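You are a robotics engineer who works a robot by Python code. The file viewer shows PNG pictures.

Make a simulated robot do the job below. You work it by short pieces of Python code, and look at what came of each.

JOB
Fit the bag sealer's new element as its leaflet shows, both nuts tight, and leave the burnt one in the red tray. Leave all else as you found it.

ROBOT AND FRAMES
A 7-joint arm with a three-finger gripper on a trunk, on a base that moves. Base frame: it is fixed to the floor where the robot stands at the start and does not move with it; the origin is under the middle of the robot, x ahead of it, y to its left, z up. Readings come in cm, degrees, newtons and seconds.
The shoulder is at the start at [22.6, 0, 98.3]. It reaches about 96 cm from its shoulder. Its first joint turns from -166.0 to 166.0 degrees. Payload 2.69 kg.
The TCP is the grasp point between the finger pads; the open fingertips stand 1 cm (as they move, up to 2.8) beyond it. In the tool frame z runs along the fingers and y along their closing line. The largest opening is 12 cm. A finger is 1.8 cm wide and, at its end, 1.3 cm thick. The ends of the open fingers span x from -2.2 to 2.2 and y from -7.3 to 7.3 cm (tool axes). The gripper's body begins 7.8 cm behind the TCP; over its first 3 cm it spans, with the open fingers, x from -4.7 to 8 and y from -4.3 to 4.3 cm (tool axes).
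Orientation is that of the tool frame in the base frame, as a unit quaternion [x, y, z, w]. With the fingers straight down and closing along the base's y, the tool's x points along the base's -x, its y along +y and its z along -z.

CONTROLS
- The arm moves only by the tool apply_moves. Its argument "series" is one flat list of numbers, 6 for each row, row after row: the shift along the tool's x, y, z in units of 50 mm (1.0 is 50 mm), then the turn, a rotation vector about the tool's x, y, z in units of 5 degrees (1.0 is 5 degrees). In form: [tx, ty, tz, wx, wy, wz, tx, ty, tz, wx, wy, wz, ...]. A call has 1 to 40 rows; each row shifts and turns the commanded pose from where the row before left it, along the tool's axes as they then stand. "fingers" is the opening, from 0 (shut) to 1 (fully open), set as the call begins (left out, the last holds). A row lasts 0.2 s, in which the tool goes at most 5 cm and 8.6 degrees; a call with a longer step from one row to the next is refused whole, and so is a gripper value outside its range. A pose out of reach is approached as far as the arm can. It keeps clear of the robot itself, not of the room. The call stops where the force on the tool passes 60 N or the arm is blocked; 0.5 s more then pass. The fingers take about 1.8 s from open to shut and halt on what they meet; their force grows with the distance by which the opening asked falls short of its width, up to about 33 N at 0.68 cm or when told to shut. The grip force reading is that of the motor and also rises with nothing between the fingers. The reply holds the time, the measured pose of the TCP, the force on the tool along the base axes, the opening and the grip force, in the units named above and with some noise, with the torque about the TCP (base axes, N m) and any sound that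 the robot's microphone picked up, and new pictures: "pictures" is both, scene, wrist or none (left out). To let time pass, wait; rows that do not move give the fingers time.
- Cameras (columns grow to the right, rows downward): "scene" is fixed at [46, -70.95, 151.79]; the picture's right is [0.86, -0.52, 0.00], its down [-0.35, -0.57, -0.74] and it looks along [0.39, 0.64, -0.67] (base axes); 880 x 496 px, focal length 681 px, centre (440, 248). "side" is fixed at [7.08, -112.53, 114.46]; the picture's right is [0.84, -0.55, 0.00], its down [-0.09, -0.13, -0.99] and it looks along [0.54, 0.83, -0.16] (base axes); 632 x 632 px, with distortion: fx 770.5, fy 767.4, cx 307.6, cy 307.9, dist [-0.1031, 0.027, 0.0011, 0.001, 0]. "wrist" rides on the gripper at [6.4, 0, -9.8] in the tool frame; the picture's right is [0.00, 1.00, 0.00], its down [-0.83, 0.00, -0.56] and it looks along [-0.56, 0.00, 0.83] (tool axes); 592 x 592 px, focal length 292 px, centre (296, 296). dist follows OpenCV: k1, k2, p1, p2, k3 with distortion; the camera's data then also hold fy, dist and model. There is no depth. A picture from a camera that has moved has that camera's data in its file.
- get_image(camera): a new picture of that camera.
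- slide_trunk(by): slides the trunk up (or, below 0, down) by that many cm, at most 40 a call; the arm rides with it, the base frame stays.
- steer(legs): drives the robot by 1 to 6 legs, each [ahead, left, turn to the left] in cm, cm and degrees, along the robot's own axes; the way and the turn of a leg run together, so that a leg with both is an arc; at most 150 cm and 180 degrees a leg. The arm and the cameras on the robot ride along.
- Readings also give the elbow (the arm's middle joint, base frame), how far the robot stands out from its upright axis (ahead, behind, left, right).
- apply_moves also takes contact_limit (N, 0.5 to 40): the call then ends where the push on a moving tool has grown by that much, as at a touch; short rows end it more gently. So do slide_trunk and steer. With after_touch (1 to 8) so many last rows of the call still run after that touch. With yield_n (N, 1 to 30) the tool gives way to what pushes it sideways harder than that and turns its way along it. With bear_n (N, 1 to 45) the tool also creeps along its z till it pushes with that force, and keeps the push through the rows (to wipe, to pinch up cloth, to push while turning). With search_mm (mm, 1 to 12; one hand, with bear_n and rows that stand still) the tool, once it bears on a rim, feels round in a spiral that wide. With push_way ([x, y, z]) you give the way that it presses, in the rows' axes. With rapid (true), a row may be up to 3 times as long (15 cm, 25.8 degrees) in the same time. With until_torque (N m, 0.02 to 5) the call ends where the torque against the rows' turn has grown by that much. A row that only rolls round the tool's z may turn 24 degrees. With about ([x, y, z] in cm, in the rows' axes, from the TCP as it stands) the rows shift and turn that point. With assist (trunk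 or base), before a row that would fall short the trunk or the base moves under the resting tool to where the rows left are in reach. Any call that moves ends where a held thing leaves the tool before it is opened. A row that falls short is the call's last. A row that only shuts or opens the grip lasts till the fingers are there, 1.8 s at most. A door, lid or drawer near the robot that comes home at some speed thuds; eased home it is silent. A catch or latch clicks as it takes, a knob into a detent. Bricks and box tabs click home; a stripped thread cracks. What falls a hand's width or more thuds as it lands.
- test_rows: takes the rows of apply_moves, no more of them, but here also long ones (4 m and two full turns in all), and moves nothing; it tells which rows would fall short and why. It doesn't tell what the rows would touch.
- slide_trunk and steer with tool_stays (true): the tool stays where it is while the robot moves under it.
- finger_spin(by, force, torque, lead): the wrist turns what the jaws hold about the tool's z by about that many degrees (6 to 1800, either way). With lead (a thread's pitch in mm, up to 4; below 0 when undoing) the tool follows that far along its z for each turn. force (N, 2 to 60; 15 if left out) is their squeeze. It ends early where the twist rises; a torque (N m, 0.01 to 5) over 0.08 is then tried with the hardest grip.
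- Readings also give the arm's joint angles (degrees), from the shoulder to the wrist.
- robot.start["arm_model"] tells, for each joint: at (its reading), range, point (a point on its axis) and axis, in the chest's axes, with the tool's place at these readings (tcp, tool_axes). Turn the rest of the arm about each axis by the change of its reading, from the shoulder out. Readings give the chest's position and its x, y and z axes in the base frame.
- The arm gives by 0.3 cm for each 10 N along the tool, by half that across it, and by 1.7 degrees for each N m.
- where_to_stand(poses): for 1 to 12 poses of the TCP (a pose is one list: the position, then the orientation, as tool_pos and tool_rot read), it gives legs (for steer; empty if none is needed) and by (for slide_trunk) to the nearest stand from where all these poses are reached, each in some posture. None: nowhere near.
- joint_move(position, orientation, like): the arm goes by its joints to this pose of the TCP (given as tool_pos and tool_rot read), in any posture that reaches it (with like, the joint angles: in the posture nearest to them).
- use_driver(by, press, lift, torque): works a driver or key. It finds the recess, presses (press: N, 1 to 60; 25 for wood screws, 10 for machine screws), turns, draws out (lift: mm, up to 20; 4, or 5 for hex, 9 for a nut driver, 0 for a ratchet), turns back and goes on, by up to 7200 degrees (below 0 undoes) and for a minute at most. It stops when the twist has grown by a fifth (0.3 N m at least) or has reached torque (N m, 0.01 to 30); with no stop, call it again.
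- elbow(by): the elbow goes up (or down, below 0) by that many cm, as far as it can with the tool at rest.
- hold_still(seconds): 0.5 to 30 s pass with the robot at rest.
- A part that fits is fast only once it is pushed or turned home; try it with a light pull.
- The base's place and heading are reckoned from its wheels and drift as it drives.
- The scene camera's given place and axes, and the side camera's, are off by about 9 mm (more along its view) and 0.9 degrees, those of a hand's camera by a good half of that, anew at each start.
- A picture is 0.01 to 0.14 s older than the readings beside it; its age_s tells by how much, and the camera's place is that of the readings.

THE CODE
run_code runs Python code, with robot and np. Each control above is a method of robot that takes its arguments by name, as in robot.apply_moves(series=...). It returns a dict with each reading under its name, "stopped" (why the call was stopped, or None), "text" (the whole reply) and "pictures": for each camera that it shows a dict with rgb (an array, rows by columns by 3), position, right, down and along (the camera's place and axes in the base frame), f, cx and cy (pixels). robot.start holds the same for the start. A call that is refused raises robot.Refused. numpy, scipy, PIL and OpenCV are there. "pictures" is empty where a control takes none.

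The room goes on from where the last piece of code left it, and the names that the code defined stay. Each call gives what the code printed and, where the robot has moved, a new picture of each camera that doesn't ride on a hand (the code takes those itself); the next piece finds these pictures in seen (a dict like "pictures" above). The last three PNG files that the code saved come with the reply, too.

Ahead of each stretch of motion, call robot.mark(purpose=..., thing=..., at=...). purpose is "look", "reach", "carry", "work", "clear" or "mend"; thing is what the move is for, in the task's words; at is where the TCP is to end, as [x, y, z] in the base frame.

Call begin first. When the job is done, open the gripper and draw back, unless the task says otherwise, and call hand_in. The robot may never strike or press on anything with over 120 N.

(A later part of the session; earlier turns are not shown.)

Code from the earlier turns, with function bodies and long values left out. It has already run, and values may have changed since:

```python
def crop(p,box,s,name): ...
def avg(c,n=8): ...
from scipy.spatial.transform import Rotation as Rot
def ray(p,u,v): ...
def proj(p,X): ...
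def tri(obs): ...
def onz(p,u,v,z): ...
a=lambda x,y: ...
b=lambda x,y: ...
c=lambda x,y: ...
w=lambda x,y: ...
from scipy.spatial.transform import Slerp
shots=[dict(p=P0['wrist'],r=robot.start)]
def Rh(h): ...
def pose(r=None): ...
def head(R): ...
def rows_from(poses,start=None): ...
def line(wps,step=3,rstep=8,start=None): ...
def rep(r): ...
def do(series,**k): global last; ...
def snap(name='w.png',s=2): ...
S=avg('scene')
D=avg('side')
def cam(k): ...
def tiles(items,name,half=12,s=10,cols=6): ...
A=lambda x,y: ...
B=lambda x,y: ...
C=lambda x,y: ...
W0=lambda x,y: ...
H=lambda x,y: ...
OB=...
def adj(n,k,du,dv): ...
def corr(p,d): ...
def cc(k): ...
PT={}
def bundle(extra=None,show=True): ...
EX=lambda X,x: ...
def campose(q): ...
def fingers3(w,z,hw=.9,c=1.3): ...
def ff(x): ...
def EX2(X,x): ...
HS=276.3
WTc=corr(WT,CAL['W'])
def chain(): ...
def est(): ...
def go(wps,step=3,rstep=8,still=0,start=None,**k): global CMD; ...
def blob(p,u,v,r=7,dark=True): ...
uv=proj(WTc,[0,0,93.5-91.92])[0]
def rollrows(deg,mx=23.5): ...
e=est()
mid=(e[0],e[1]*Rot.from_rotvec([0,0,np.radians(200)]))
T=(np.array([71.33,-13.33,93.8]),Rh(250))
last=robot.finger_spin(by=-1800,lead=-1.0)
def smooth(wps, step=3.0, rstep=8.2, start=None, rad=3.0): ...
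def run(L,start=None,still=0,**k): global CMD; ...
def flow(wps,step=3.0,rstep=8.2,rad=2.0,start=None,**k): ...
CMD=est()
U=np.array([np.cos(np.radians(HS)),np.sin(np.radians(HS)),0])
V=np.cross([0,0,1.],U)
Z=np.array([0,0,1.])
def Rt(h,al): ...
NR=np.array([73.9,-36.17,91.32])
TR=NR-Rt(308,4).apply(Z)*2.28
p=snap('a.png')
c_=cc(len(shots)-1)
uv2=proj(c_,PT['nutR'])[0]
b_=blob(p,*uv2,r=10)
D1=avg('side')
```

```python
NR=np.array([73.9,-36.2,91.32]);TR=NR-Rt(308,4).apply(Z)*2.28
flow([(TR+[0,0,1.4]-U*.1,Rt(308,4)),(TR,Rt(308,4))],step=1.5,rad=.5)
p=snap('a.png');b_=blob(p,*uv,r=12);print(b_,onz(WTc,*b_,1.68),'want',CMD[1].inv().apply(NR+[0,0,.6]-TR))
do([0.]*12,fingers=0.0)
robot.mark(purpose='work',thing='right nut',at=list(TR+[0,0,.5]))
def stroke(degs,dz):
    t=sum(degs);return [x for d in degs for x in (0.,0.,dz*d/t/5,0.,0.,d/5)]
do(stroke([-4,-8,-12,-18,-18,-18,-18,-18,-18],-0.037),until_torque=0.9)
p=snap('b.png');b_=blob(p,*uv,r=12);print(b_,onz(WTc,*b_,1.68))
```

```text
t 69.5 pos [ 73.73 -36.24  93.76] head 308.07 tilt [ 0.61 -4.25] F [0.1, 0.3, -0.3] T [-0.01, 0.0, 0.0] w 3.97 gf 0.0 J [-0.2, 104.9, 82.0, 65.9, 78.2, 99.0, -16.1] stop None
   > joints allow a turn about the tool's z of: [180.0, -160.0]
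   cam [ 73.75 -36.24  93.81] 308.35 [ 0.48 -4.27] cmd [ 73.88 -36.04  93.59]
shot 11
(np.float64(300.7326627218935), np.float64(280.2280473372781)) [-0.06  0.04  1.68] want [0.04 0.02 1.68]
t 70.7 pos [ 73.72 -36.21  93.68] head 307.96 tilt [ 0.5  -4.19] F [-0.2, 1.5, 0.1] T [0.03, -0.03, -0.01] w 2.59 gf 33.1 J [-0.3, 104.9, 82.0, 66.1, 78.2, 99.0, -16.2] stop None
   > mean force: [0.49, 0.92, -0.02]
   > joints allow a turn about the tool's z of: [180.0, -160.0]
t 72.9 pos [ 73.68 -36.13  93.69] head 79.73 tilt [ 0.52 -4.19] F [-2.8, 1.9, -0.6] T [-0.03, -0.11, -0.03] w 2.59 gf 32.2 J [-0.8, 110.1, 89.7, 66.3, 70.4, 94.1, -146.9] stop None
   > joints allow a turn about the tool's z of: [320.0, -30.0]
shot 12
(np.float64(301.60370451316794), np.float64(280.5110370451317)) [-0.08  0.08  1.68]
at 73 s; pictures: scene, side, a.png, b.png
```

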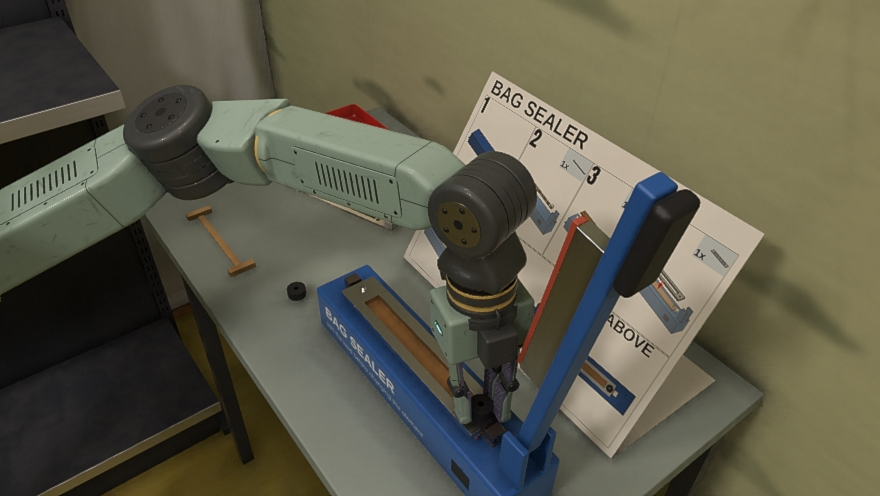

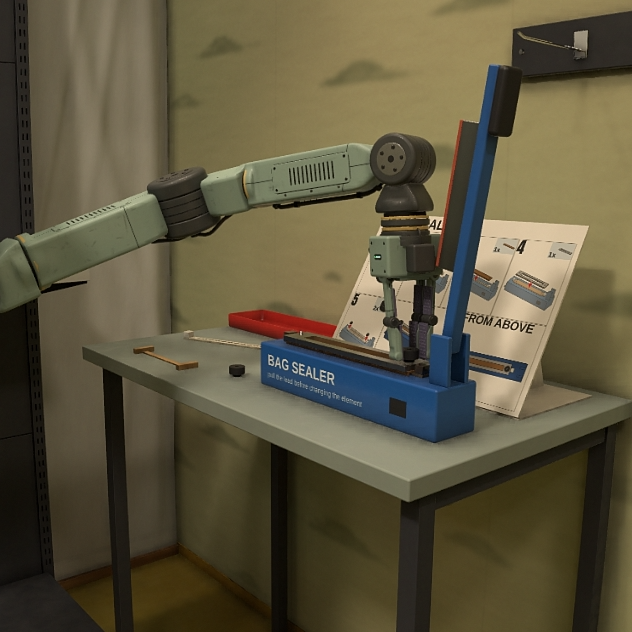

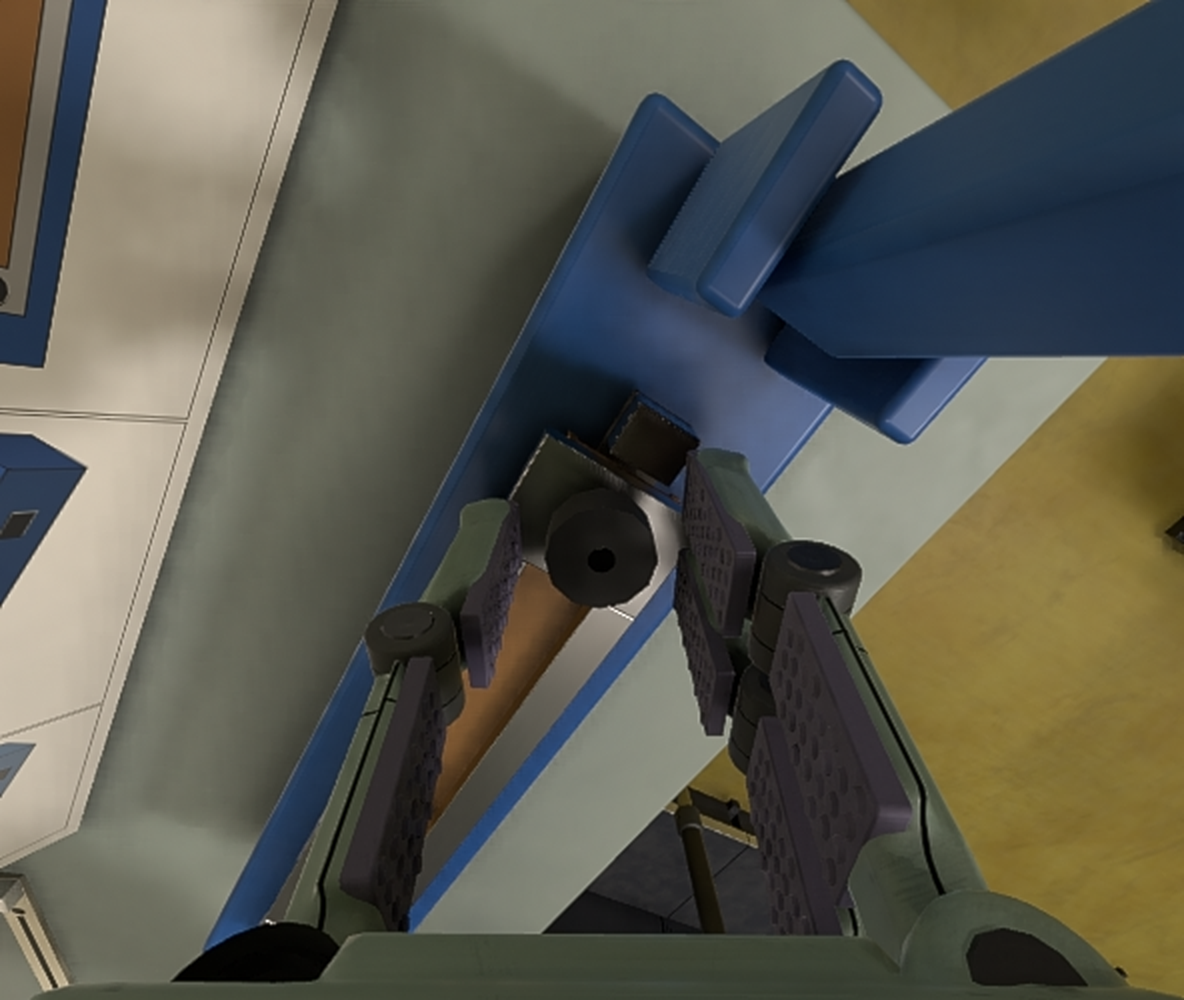

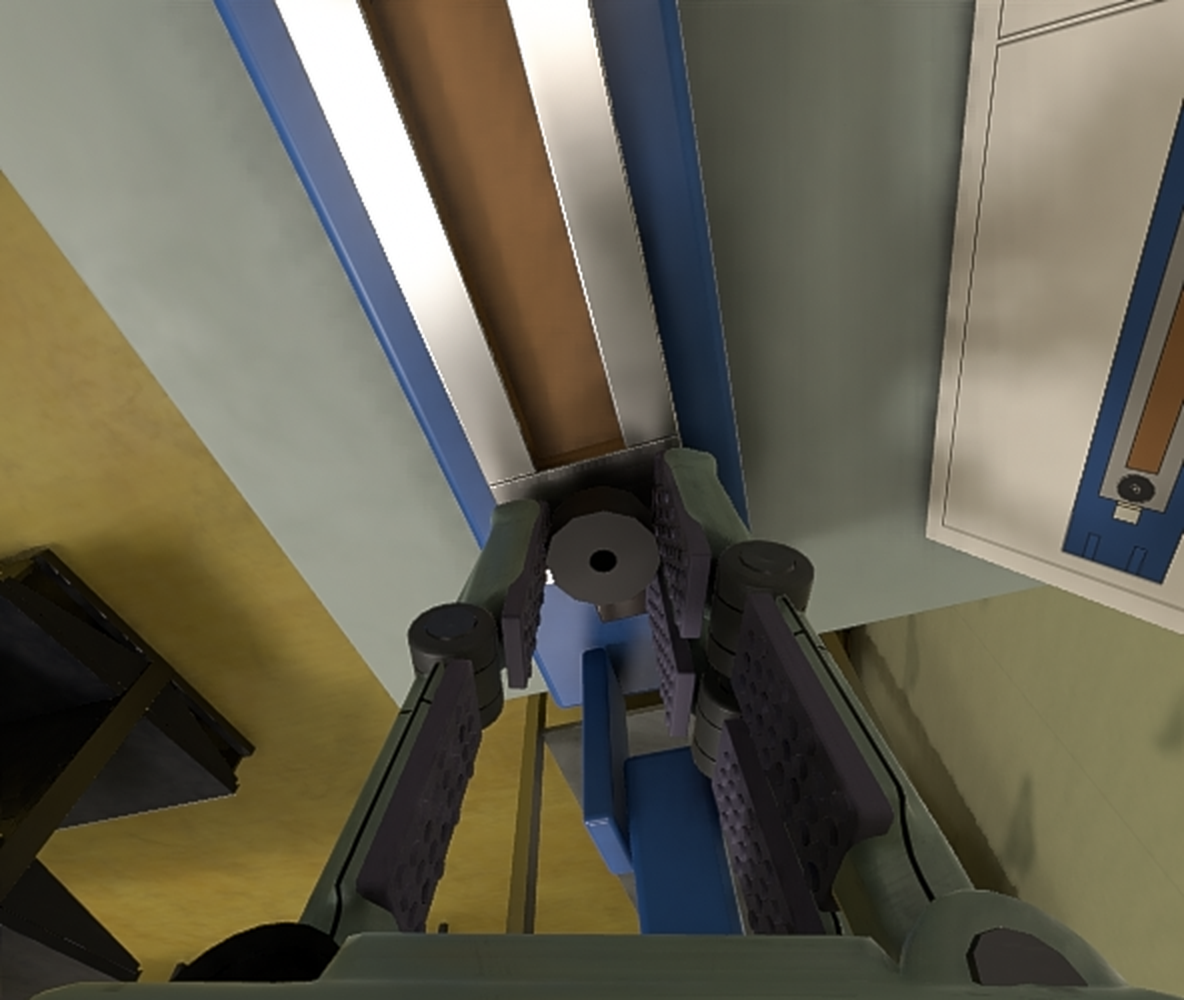

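```python
def q(series,**k):
    global last
    last=robot.apply_moves(series=series,**k)
    if last['stopped'] or 'sound' in last['text']: rep(last)
    return last
total=132;pull=0.0
for i in range(5):
    q([0.]*6,fingers=0.29)
    r=q(stroke([22]*6,pull))
    if r['stopped']: break
    r0=q([0.]*6,fingers=0.185)
    pull=0.13
    r=q(stroke([-22]*6,-0.037-pull)+[0.]*12);total+=132
    print(total,'z',r0['tool_pos'],r['tool_pos'],'head %.1f'%head(pose()[1]),'F0',r0['mean force'],'F',r.get('mean force'),'gf',r['finger_force'],r['time_s'])
    if r['stopped'] or r['mean force'][2]>-1.0: break
rep(last)
p=snap('b.png');b_=blob(p,*uv,r=12);print(b_,onz(WTc,*b_,1.68))
D1=avg('side');S1=avg('scene');u,v=OB['nutR']['D'];us,vs=OB['nutR']['S']
tiles([('before',D,u,v+4),('now',D1,u,v+4),('before',S,us,vs),('now',S1,us,vs)],'a.png',half=18,s=14,cols=2)
```

```text
264 z [73.7, -36.18, 93.56] [73.65, -36.17, 93.63] head 80.1 F0 [0.28, -0.15, -0.5] F [-3.71, 1.77, -3.04] gf 15.2 77.4
396 z [73.68, -36.11, 93.85] [73.52, -36.14, 93.85] head 79.7 F0 [0.27, -0.18, -0.14] F [-3.3, 1.4, -0.05] gf 15.9 82.9
t 82.9 pos [ 73.52 -36.14  93.85] head 79.73 tilt [ 0.45 -4.1 ] F [-2.7, 2.2, 0.8] T [0.07, 0.04, -0.06] w 2.59 gf 15.9 J [-0.6, 110.3, 90.0, 65.8, 69.9, 94.3, -146.5] stop None
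   > mean force: [-3.3, 1.4, -0.05]
   > joints allow a turn about the tool's z of: [320.0, -30.0]
shot 13
(np.float64(301.41904468240176), np.float64(279.98390985031114)) [-0.05  0.07  1.68]
at 83 s; pictures: scene, side, b.png, a.png
```

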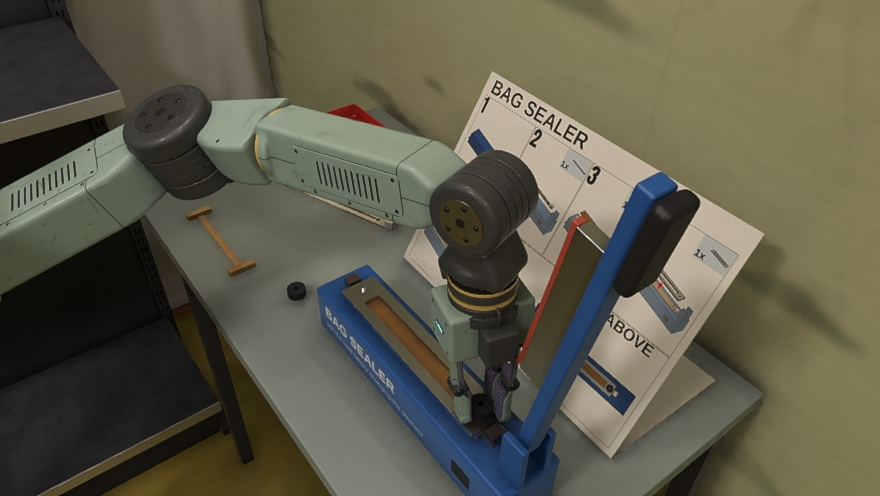

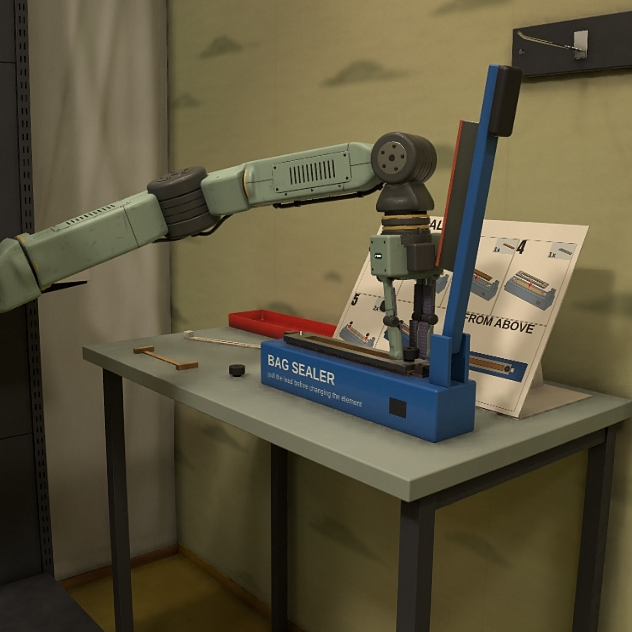

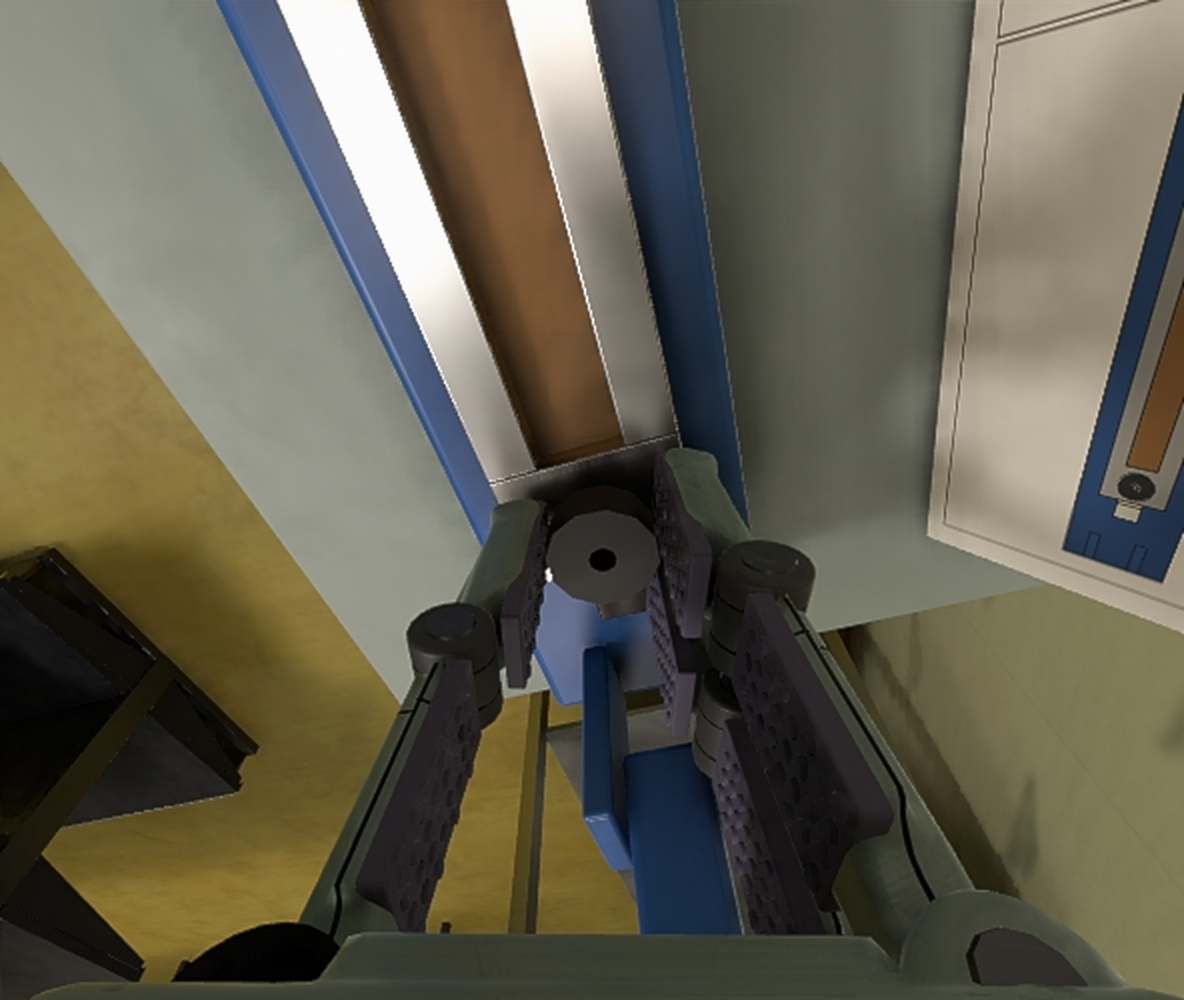

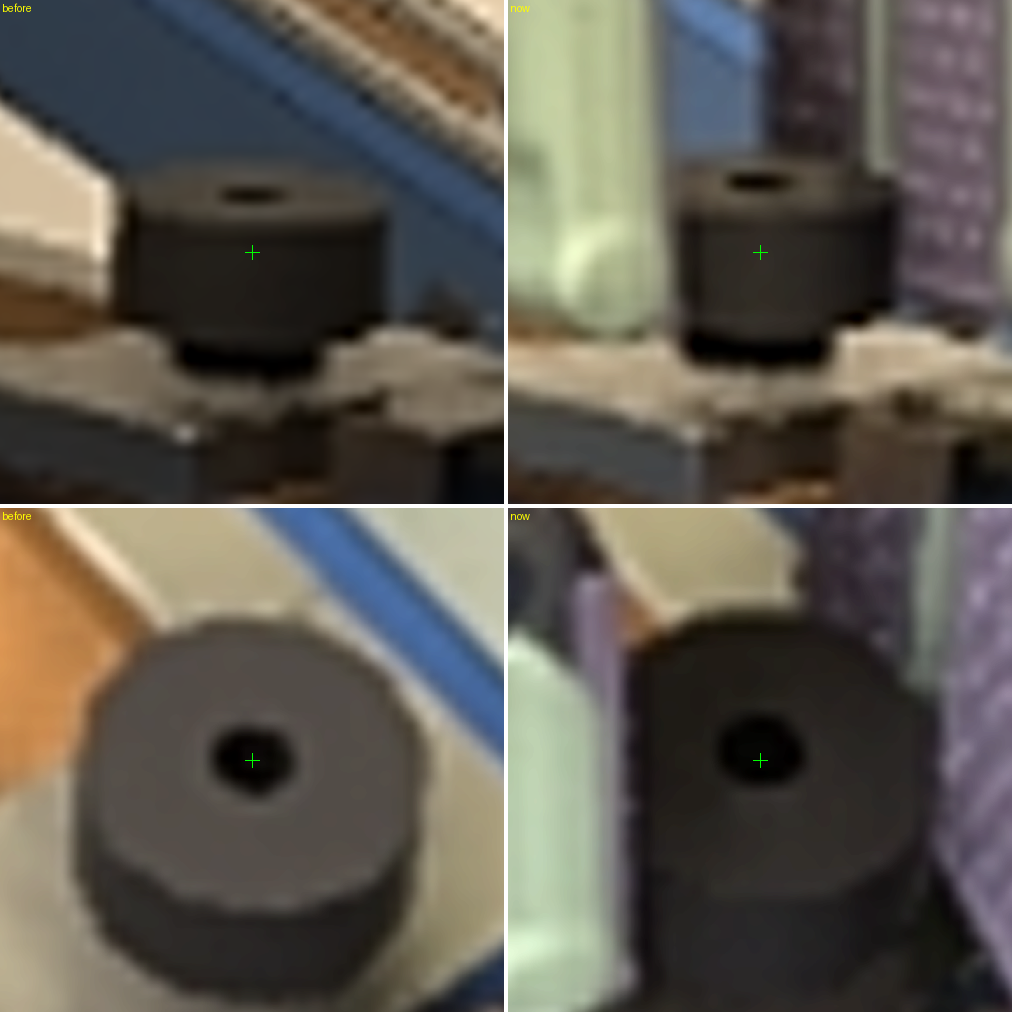

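```python
pull=0.13
for i in range(10):
    q([0.]*6,fingers=0.29)
    r=q(stroke([22]*6,pull))
    if r['stopped']: break
    r0=q([0.]*6,fingers=0.185)
    total+=132;pull=0.22 if total>1100 else 0.
    r=q(stroke([-22]*6,-0.037)+([0.,0.,-pull/5,0.,0.,0.]+[0.]*12 if pull else []))
    print(total,'z',r0['tool_pos'],r['tool_pos'],'head %.1f'%head(pose()[1]),'F0',r0['mean force'],'F',r['force'],r.get('mean force'),'gf',r['finger_force'],r['time_s'])
    if r['stopped'] or (pull and r['mean force'][2]>-1.5): break
rep(last)
p=snap('b.png');b_=blob(p,*uv,r=12);print(b_,onz(WTc,*b_,1.68))
D1=avg('side');S1=avg('scene')
tiles([('before',D,u,v+4),('now',D1,u,v+4),('before',S,us,vs),('now',S1,us,vs)],'a.png',half=18,s=14,cols=2)
```

```text
528 z [73.78, -36.1, 93.66] [73.61, -36.16, 93.81] head 79.9 F0 [-0.02, -0.25, 0.07] F [-3.4, -0.1, -0.2] None gf 16.1 87.5
660 z [73.71, -36.11, 93.94] [73.63, -36.08, 94.09] head 79.9 F0 [-0.29, 0.0, 0.21] F [-4.5, 0.8, 0.6] None gf 15.5 92.4
792 z [73.81, -36.21, 94.01] [73.75, -36.09, 94.12] head 80.0 F0 [-1.52, -0.04, 0.2] F [-2.0, -1.8, 0.4] None gf 15.8 97.8
924 z [73.75, -36.09, 94.03] [73.67, -36.12, 94.18] head 79.9 F0 [-0.27, 0.21, -0.15] F [-2.9, -0.6, 0.7] None gf 15.2 102.2
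1056 z [73.79, -36.08, 94.17] [73.66, -36.06, 94.28] head 79.9 F0 [0.07, 0.21, -0.25] F [-2.0, -3.9, 2.8] None gf 14.9 107.3
1188 z [73.73, -36.04, 94.23] [73.62, -36.25, 94.2] head 79.6 F0 [-0.24, -0.1, -0.14] F [-2.8, -4.5, -2.1] [-4.51, -2.44, -1.12] gf 15.3 113.0
t 113.0 pos [ 73.62 -36.25  94.2 ] head 79.58 tilt [ 0.03 -4.15] F [-2.8, -4.5, -2.1] T [-0.05, 0.03, -0.02] w 2.59 gf 15.3 J [-0.5, 110.6, 90.0, 65.4, 69.5, 94.5, -146.2] stop None
   > mean force: [-4.51, -2.44, -1.12]
   > joints allow a turn about the tool's z of: [320.0, -30.0]
shot 14
(np.float64(300.7319740526155), np.float64(277.5642863083192)) [0.08 0.04 1.68]
at 113 s; pictures: scene, side, b.png, a.png
```

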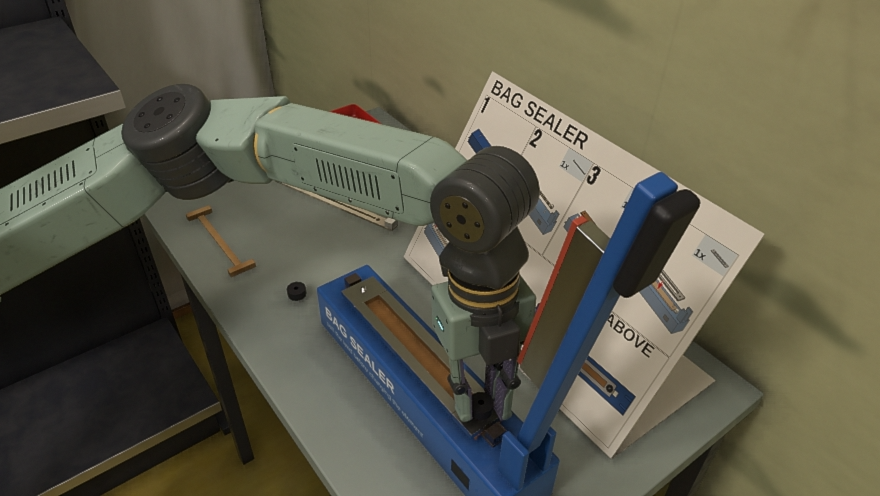

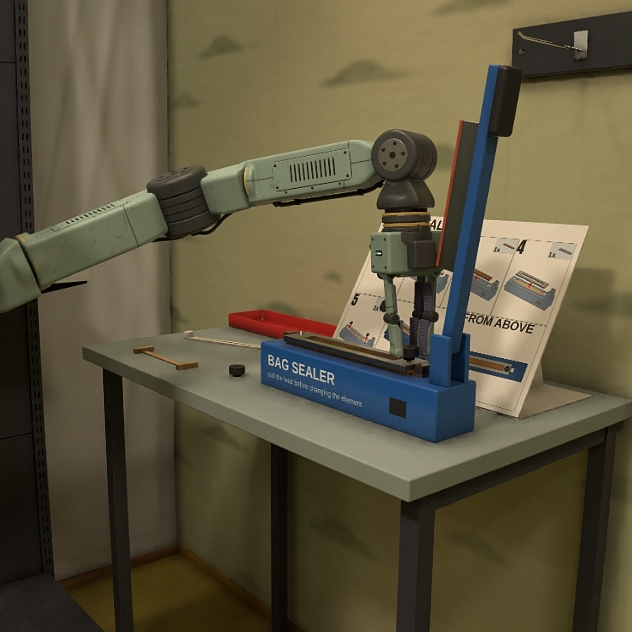

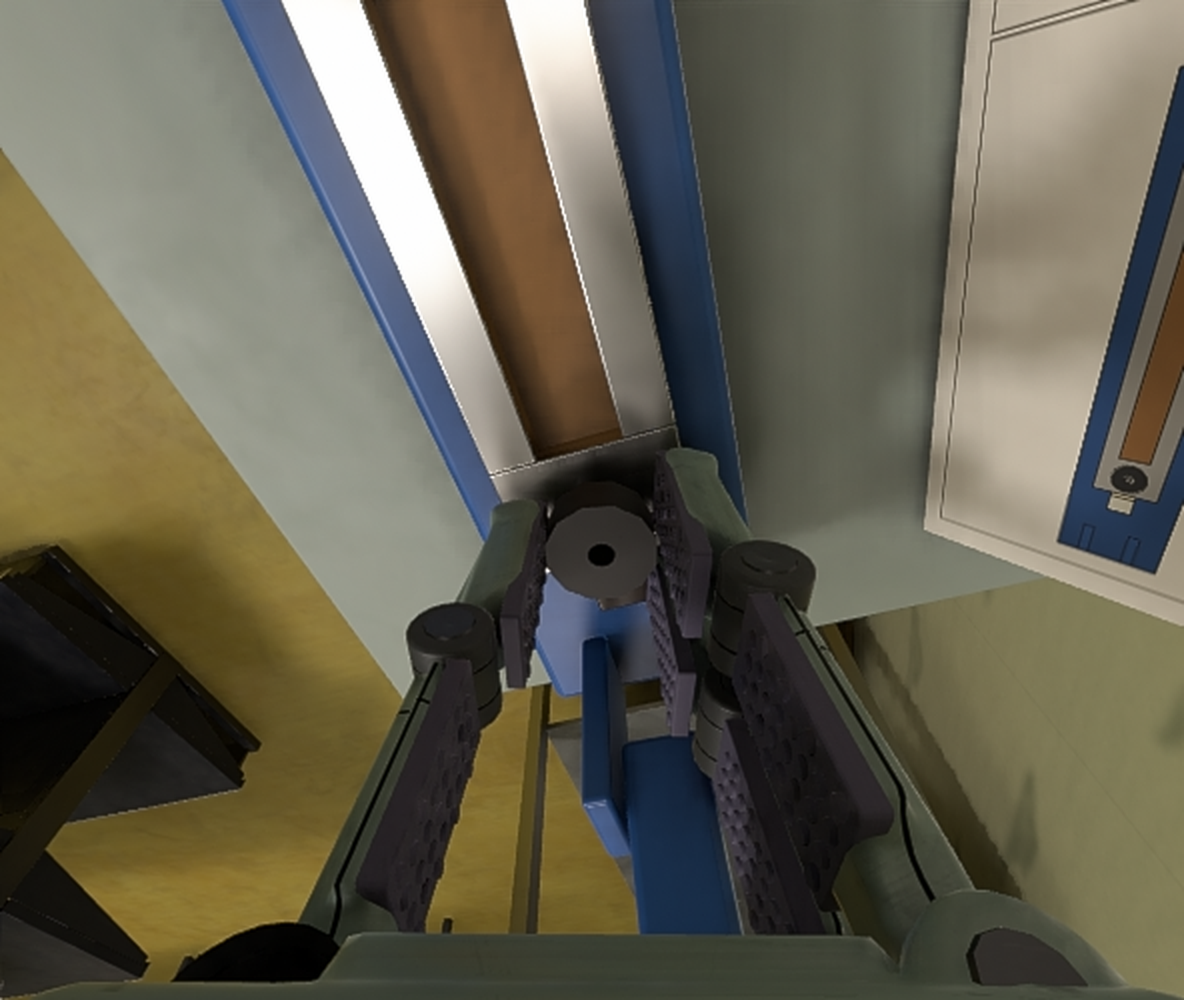

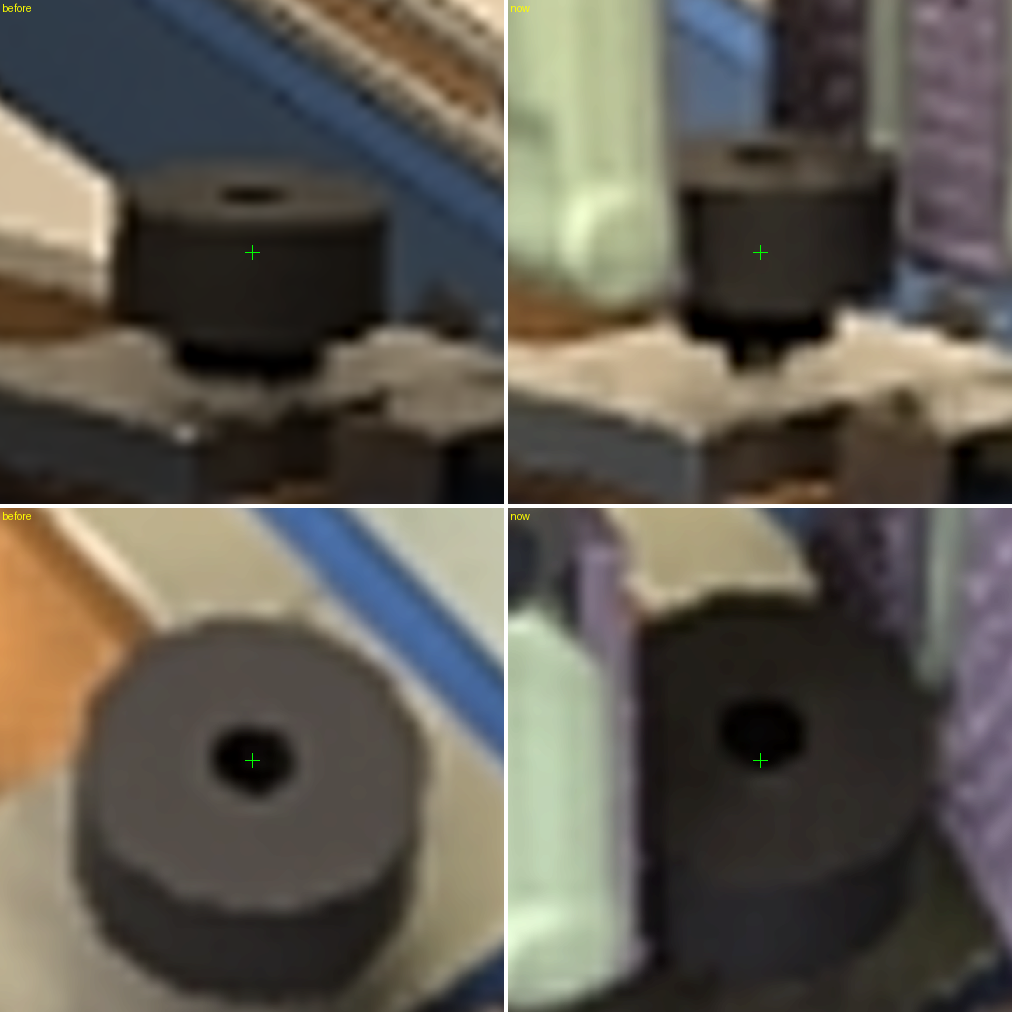

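```python
do([0.,0.,-.2/5,0.,0.,0.]+[0.]*12)
D2=avg('side')
tiles([('before',D1,u,v+4),('now',D2,u,v+4)],'a.png',half=18,s=14,cols=2)
```

```text
t 113.7 pos [ 73.62 -36.25  94.2 ] head 79.66 tilt [-0.14 -4.3 ] F [-3.1, -4.4, -6.8] T [-0.11, 0.13, 0.0] w 2.59 gf 15.2 J [-0.5, 110.6, 89.9, 65.3, 69.4, 94.5, -146.1] stop None
   > mean force: [-3.2, -3.74, -6.06]
   > joints allow a turn about the tool's z of: [320.0, -30.0]
at 114 s; pictures: scene, side, a.png
```

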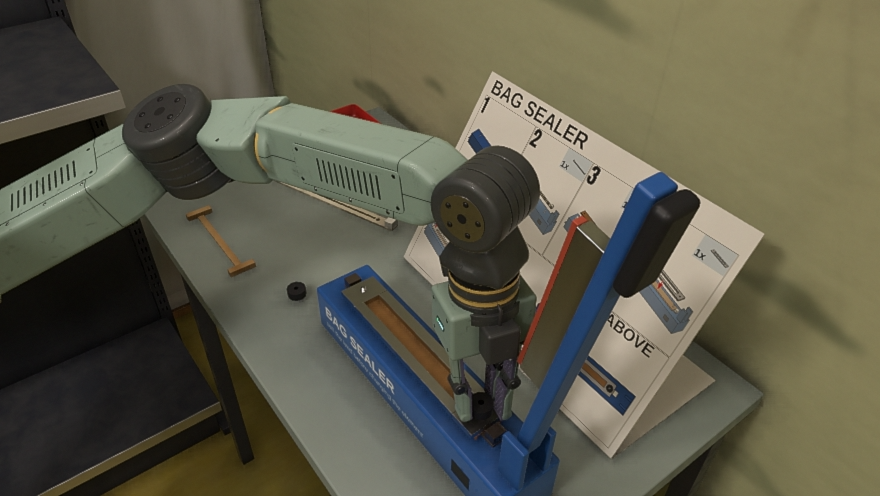

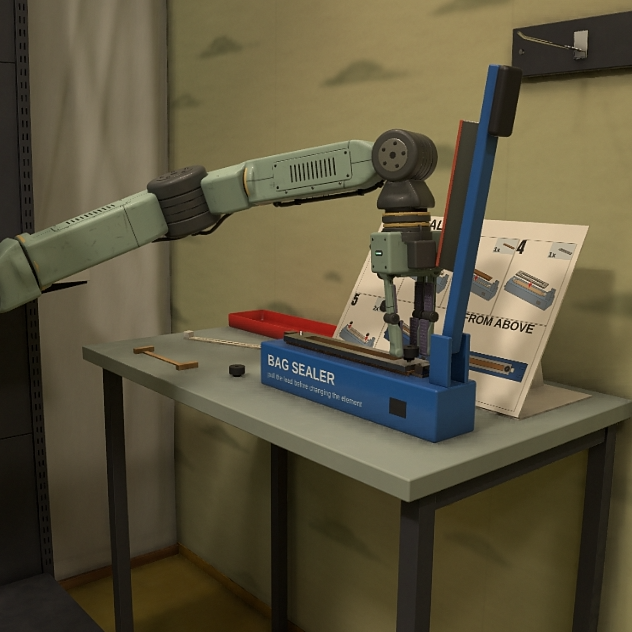

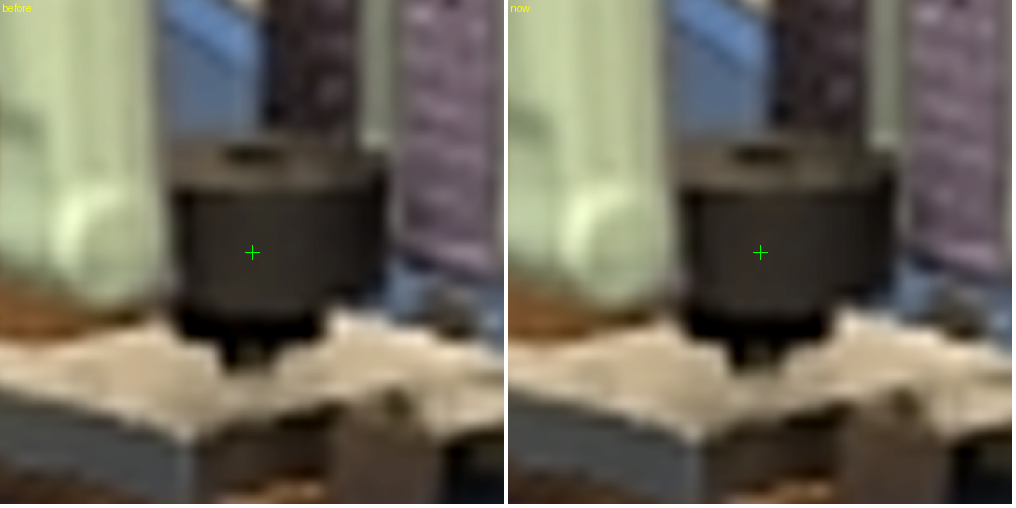

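```python
for i in range(4):
    q([0.,0.,.2/5,0,0,0]+[0.]*12,fingers=0.29)
    e=est();T=(np.array([73.76,-36.12,94.02+0.04*i]),Rt(308,4))
    mid=(e[0],e[1]*Rot.from_rotvec([0,0,np.radians(125)]))
    r=q(rollrows(125)+rows_from([T],mid))
    if r['stopped']: break
    r0=q([0.]*6,fingers=0.175)
    total+=132
    r=q(stroke([-22]*6,-0.06)+[0.,0.,-.35/5,0.,0.,0.]+[0.]*12)
    print(total,'z',r0['tool_pos'],r['tool_pos'],'head %.1f'%head(pose()[1]),'F0',r0['mean force'],'F',r['force'],r.get('mean force'),'gf',r['finger_force'],r['time_s'])
    if r['stopped'] or r['mean force'][2]>-1.5: break
rep(last)
p=snap('b.png');b_=blob(p,*uv,r=12);print(b_,onz(WTc,*b_,1.68))
D1=avg('side');S1=avg('scene')
tiles([('before',D,u,v+4),('now',D1,u,v+4),('before',S,us,vs),('now',S1,us,vs)],'a.png',half=18,s=14,cols=2)
```

```text
1320 z [73.75, -36.21, 93.96] [73.62, -36.2, 93.81] head 80.3 F0 [0.6, 0.01, 0.03] F [-6.5, 1.1, -6.6] [-5.7, 1.32, -6.2] gf 17.8 119.2
1452 z [73.82, -36.11, 94.01] [73.79, -35.97, 94.42] head 80.1 F0 [-0.48, -0.2, -0.13] F [0.5, 0.2, -0.3] [-0.04, 0.47, 0.25] gf 19.2 124.7
t 124.7 pos [ 73.79 -35.97  94.42] head 80.07 tilt [ 0.13 -4.08] F [0.5, 0.2, -0.3] T [-0.03, 0.0, 0.01] w 2.62 gf 19.2 J [-0.2, 110.6, 89.7, 64.8, 69.8, 95.1, -146.4] stop None
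   > mean force: [-0.04, 0.47, 0.25]
   > joints allow a turn about the tool's z of: [320.0, -30.0]
shot 15
(np.float64(301.47077375346066), np.float64(280.39202842709136)) [-0.07  0.08  1.68]
at 125 s; pictures: scene, side, b.png, a.png
```

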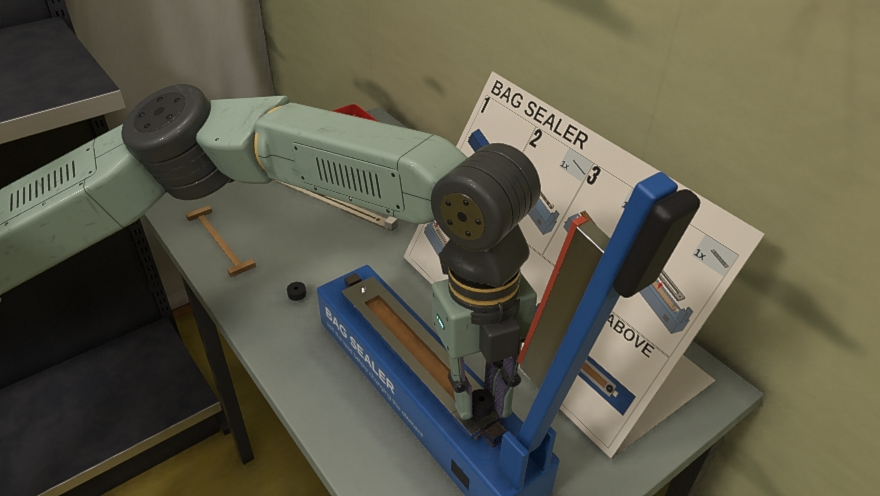

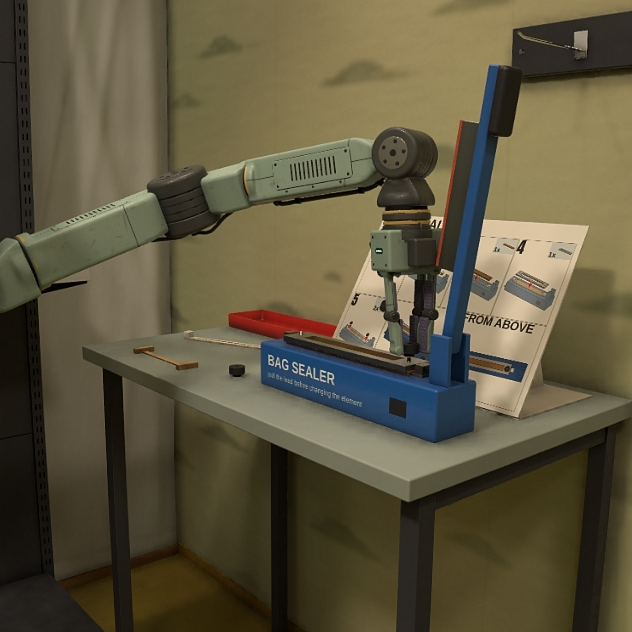

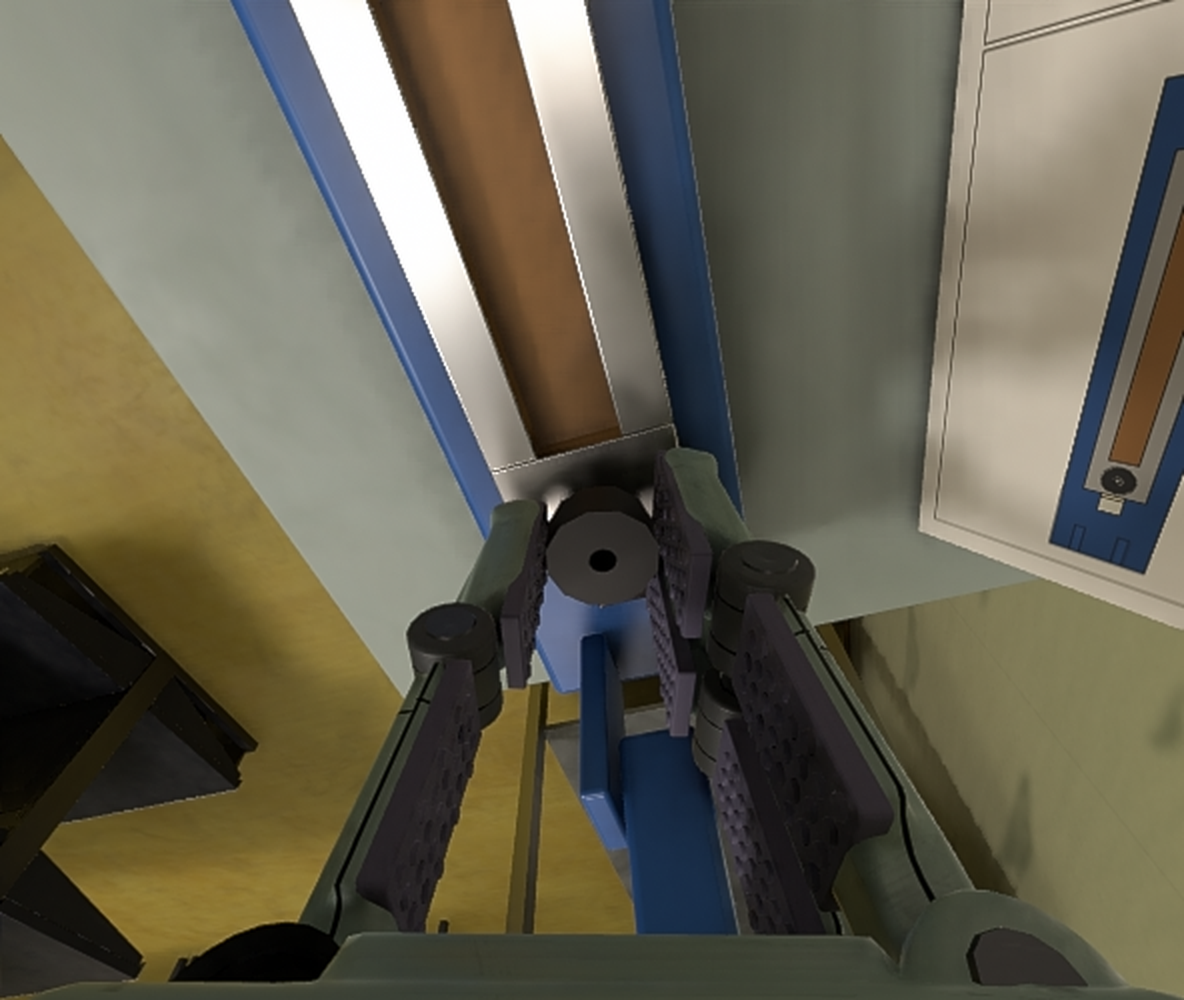

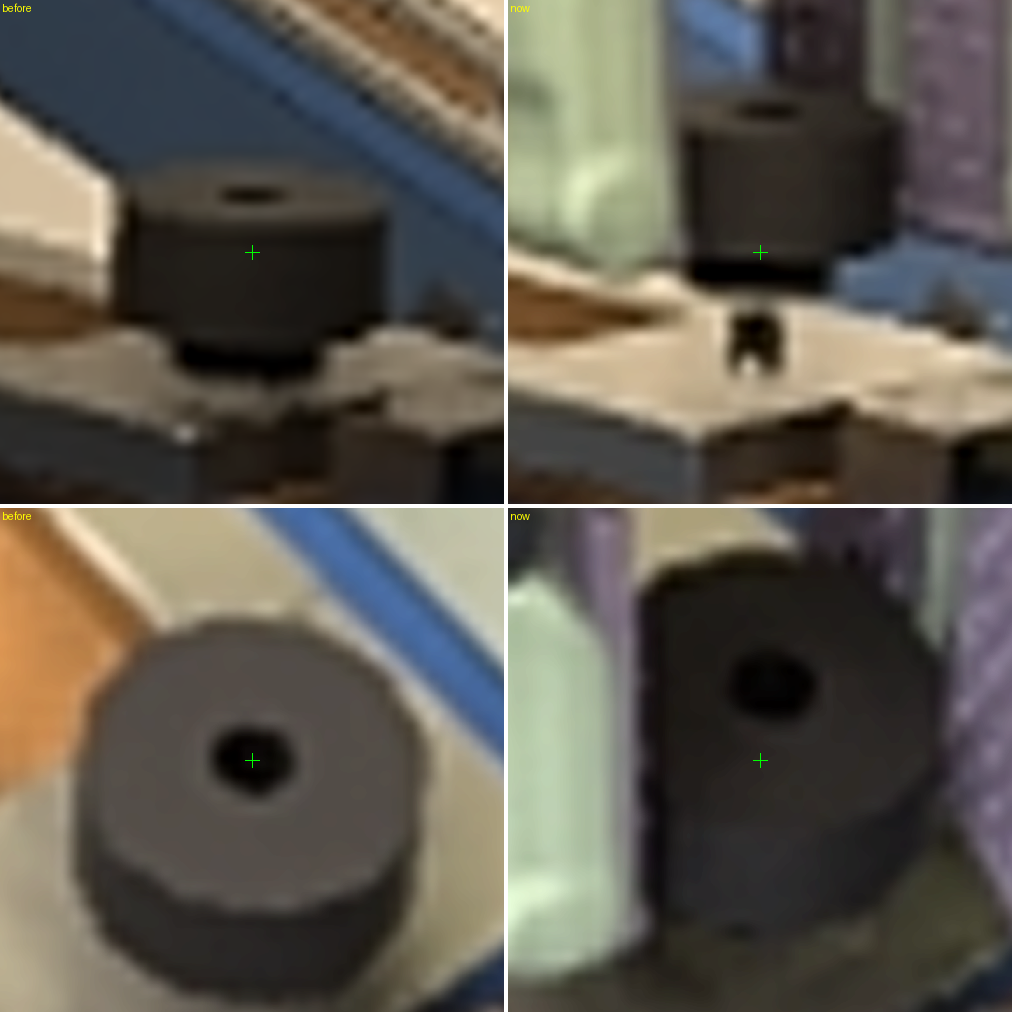

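```python
CMD=est();RN=CMD[1]
def Rz(d): return Rot.from_rotvec([0,0,np.radians(d)])
robot.mark(purpose='carry',thing='right nut',at=[72.5,0,85])
flow([(CMD[0]+[0,0,2]-U*.5,RN),(CMD[0]+[0,0,2.6]-U*5,RN),([72.5,-1.5,96.5],Rz(-62)*RN),([72.5,0,91],Rz(-75)*RN),([72.5,0,85.5],Rz(-80)*RN)],step=3.5)
go([([72.5,0,84.5],CMD[1])],step=0.08,contact_limit=2.5)
p=snap('b.png');b_=blob(p,*uv,r=12);print(b_,onz(WTc,*b_,1.66))
NRpose=CMD
```

```text
t 128.3 pos [72.53  0.12 85.55] head 359.98 tilt [-4.12 -0.69] F [-0.2, -1.2, 0.0] T [-0.01, 0.0, -0.01] w 2.62 gf 19.0 J [-50.2, 100.6, 83.8, 97.7, 75.1, 96.9, -48.9] stop None
   > joints allow a turn about the tool's z of: [220.0, -130.0]
   cam [72.65  0.12 85.66] 0.25 [-4.21 -0.51] cmd [72.5  0.  85.5]
t 130.3 pos [72.66 -0.07 85.09] head 359.98 tilt [-4.12 -0.57] F [-0.3, 0.0, 1.9] T [0.0, 0.0, -0.01] w 2.62 gf 18.8 J [-50.1, 100.3, 84.2, 97.7, 75.4, 96.6, -49.0] stop stopped in row 8: the force on the tool changed by as much as was asked; the commanded pose now lies on the row's line, as far along as the tool got
   > joints allow a turn about the tool's z of: [220.0, -130.0]
   > stopped in row 8: the force on the tool changed by as much as was asked; the commanded pose now lies on the row's line, as far along as the tool got
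   cam [72.76 -0.03 85.16] 0.28 [-4.13 -0.71] cmd [72.71 -0.05 85.12]
shot 16
(np.float64(301.4523370517193), np.float64(280.3466857195538)) [-0.05  0.08  1.66]
at 130 s; pictures: scene, side, b.png
```

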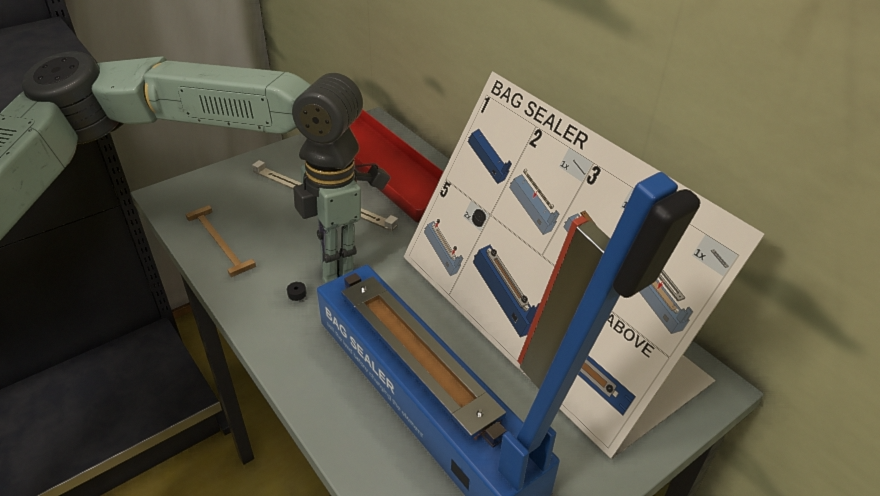

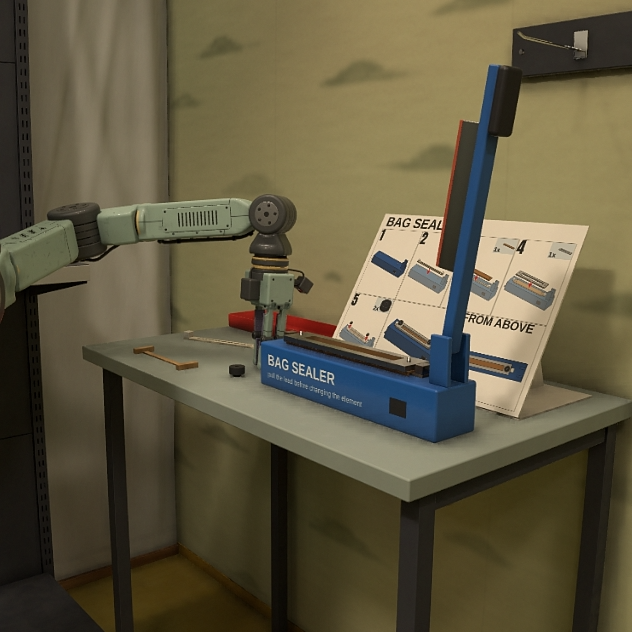

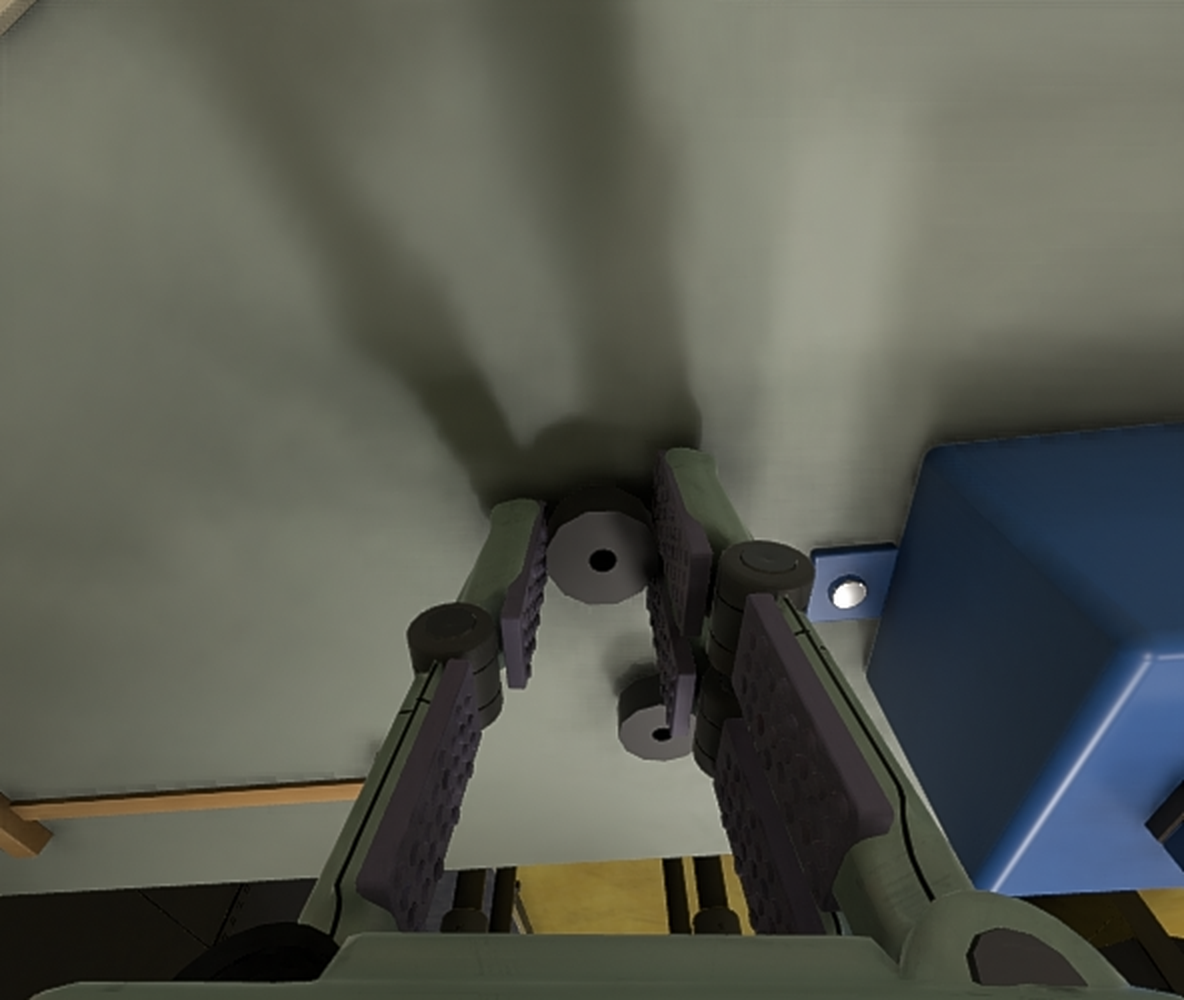

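```python
SL=np.array([71.31,-13.33,0]);SR=np.array([73.82,-36.19,0]);print(np.linalg.norm(SR-SL),np.degrees(np.arctan2(*(SR-SL)[1::-1]))%360)
G=(SL+SR)/2+U*2.8
robot.mark(purpose='clear',thing='right nut',at=[72.6,0,89])
do([0.]*6,fingers=0.33)
robot.mark(purpose='reach',thing='clamp frame',at=list(G+[0,0,92.15]))
flow([([72.7,0,90],CMD[1]),([72.6,-2,96],Rh(345)),(G+[0,0,96.5]-U*2,Rh(HS+2)),(G+[0,0,94.3],Rh(HS))],step=4,fingers=0.52)
p=snap('a.png')
S1=avg('scene');crop(S1,(320,260,520,460),5,'b.png')
```

```text
22.997384633910002 276.26590674326656
t 131.1 pos [72.65 -0.08 85.08] head 359.98 tilt [-4.01 -0.69] F [-0.5, 0.0, -0.4] T [0.01, 0.01, 0.03] w 3.92 gf 0.0 J [-50.2, 100.3, 84.1, 97.9, 75.5, 96.4, -49.0] stop None
   > mean force: [0.28, 0.09, 0.11]
   > joints allow a turn about the tool's z of: [220.0, -130.0]
t 134.5 pos [ 72.41 -27.45  94.3 ] head 276.00 tilt [ 0. -0.] F [0.7, -0.5, -0.1] T [0.01, 0.0, -0.03] w 6.26 gf 0.1 J [-12.2, 105.4, 79.1, 78.6, 76.6, 103.4, 14.6] stop None
   > joints allow a turn about the tool's z of: [150.0, -190.0]
   cam [ 72.62 -27.56  94.34] 276.15 [ 0. -0.] cmd [ 72.87 -27.54  94.3 ]
shot 17
at 134 s; pictures: scene, side, a.png, b.png
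```

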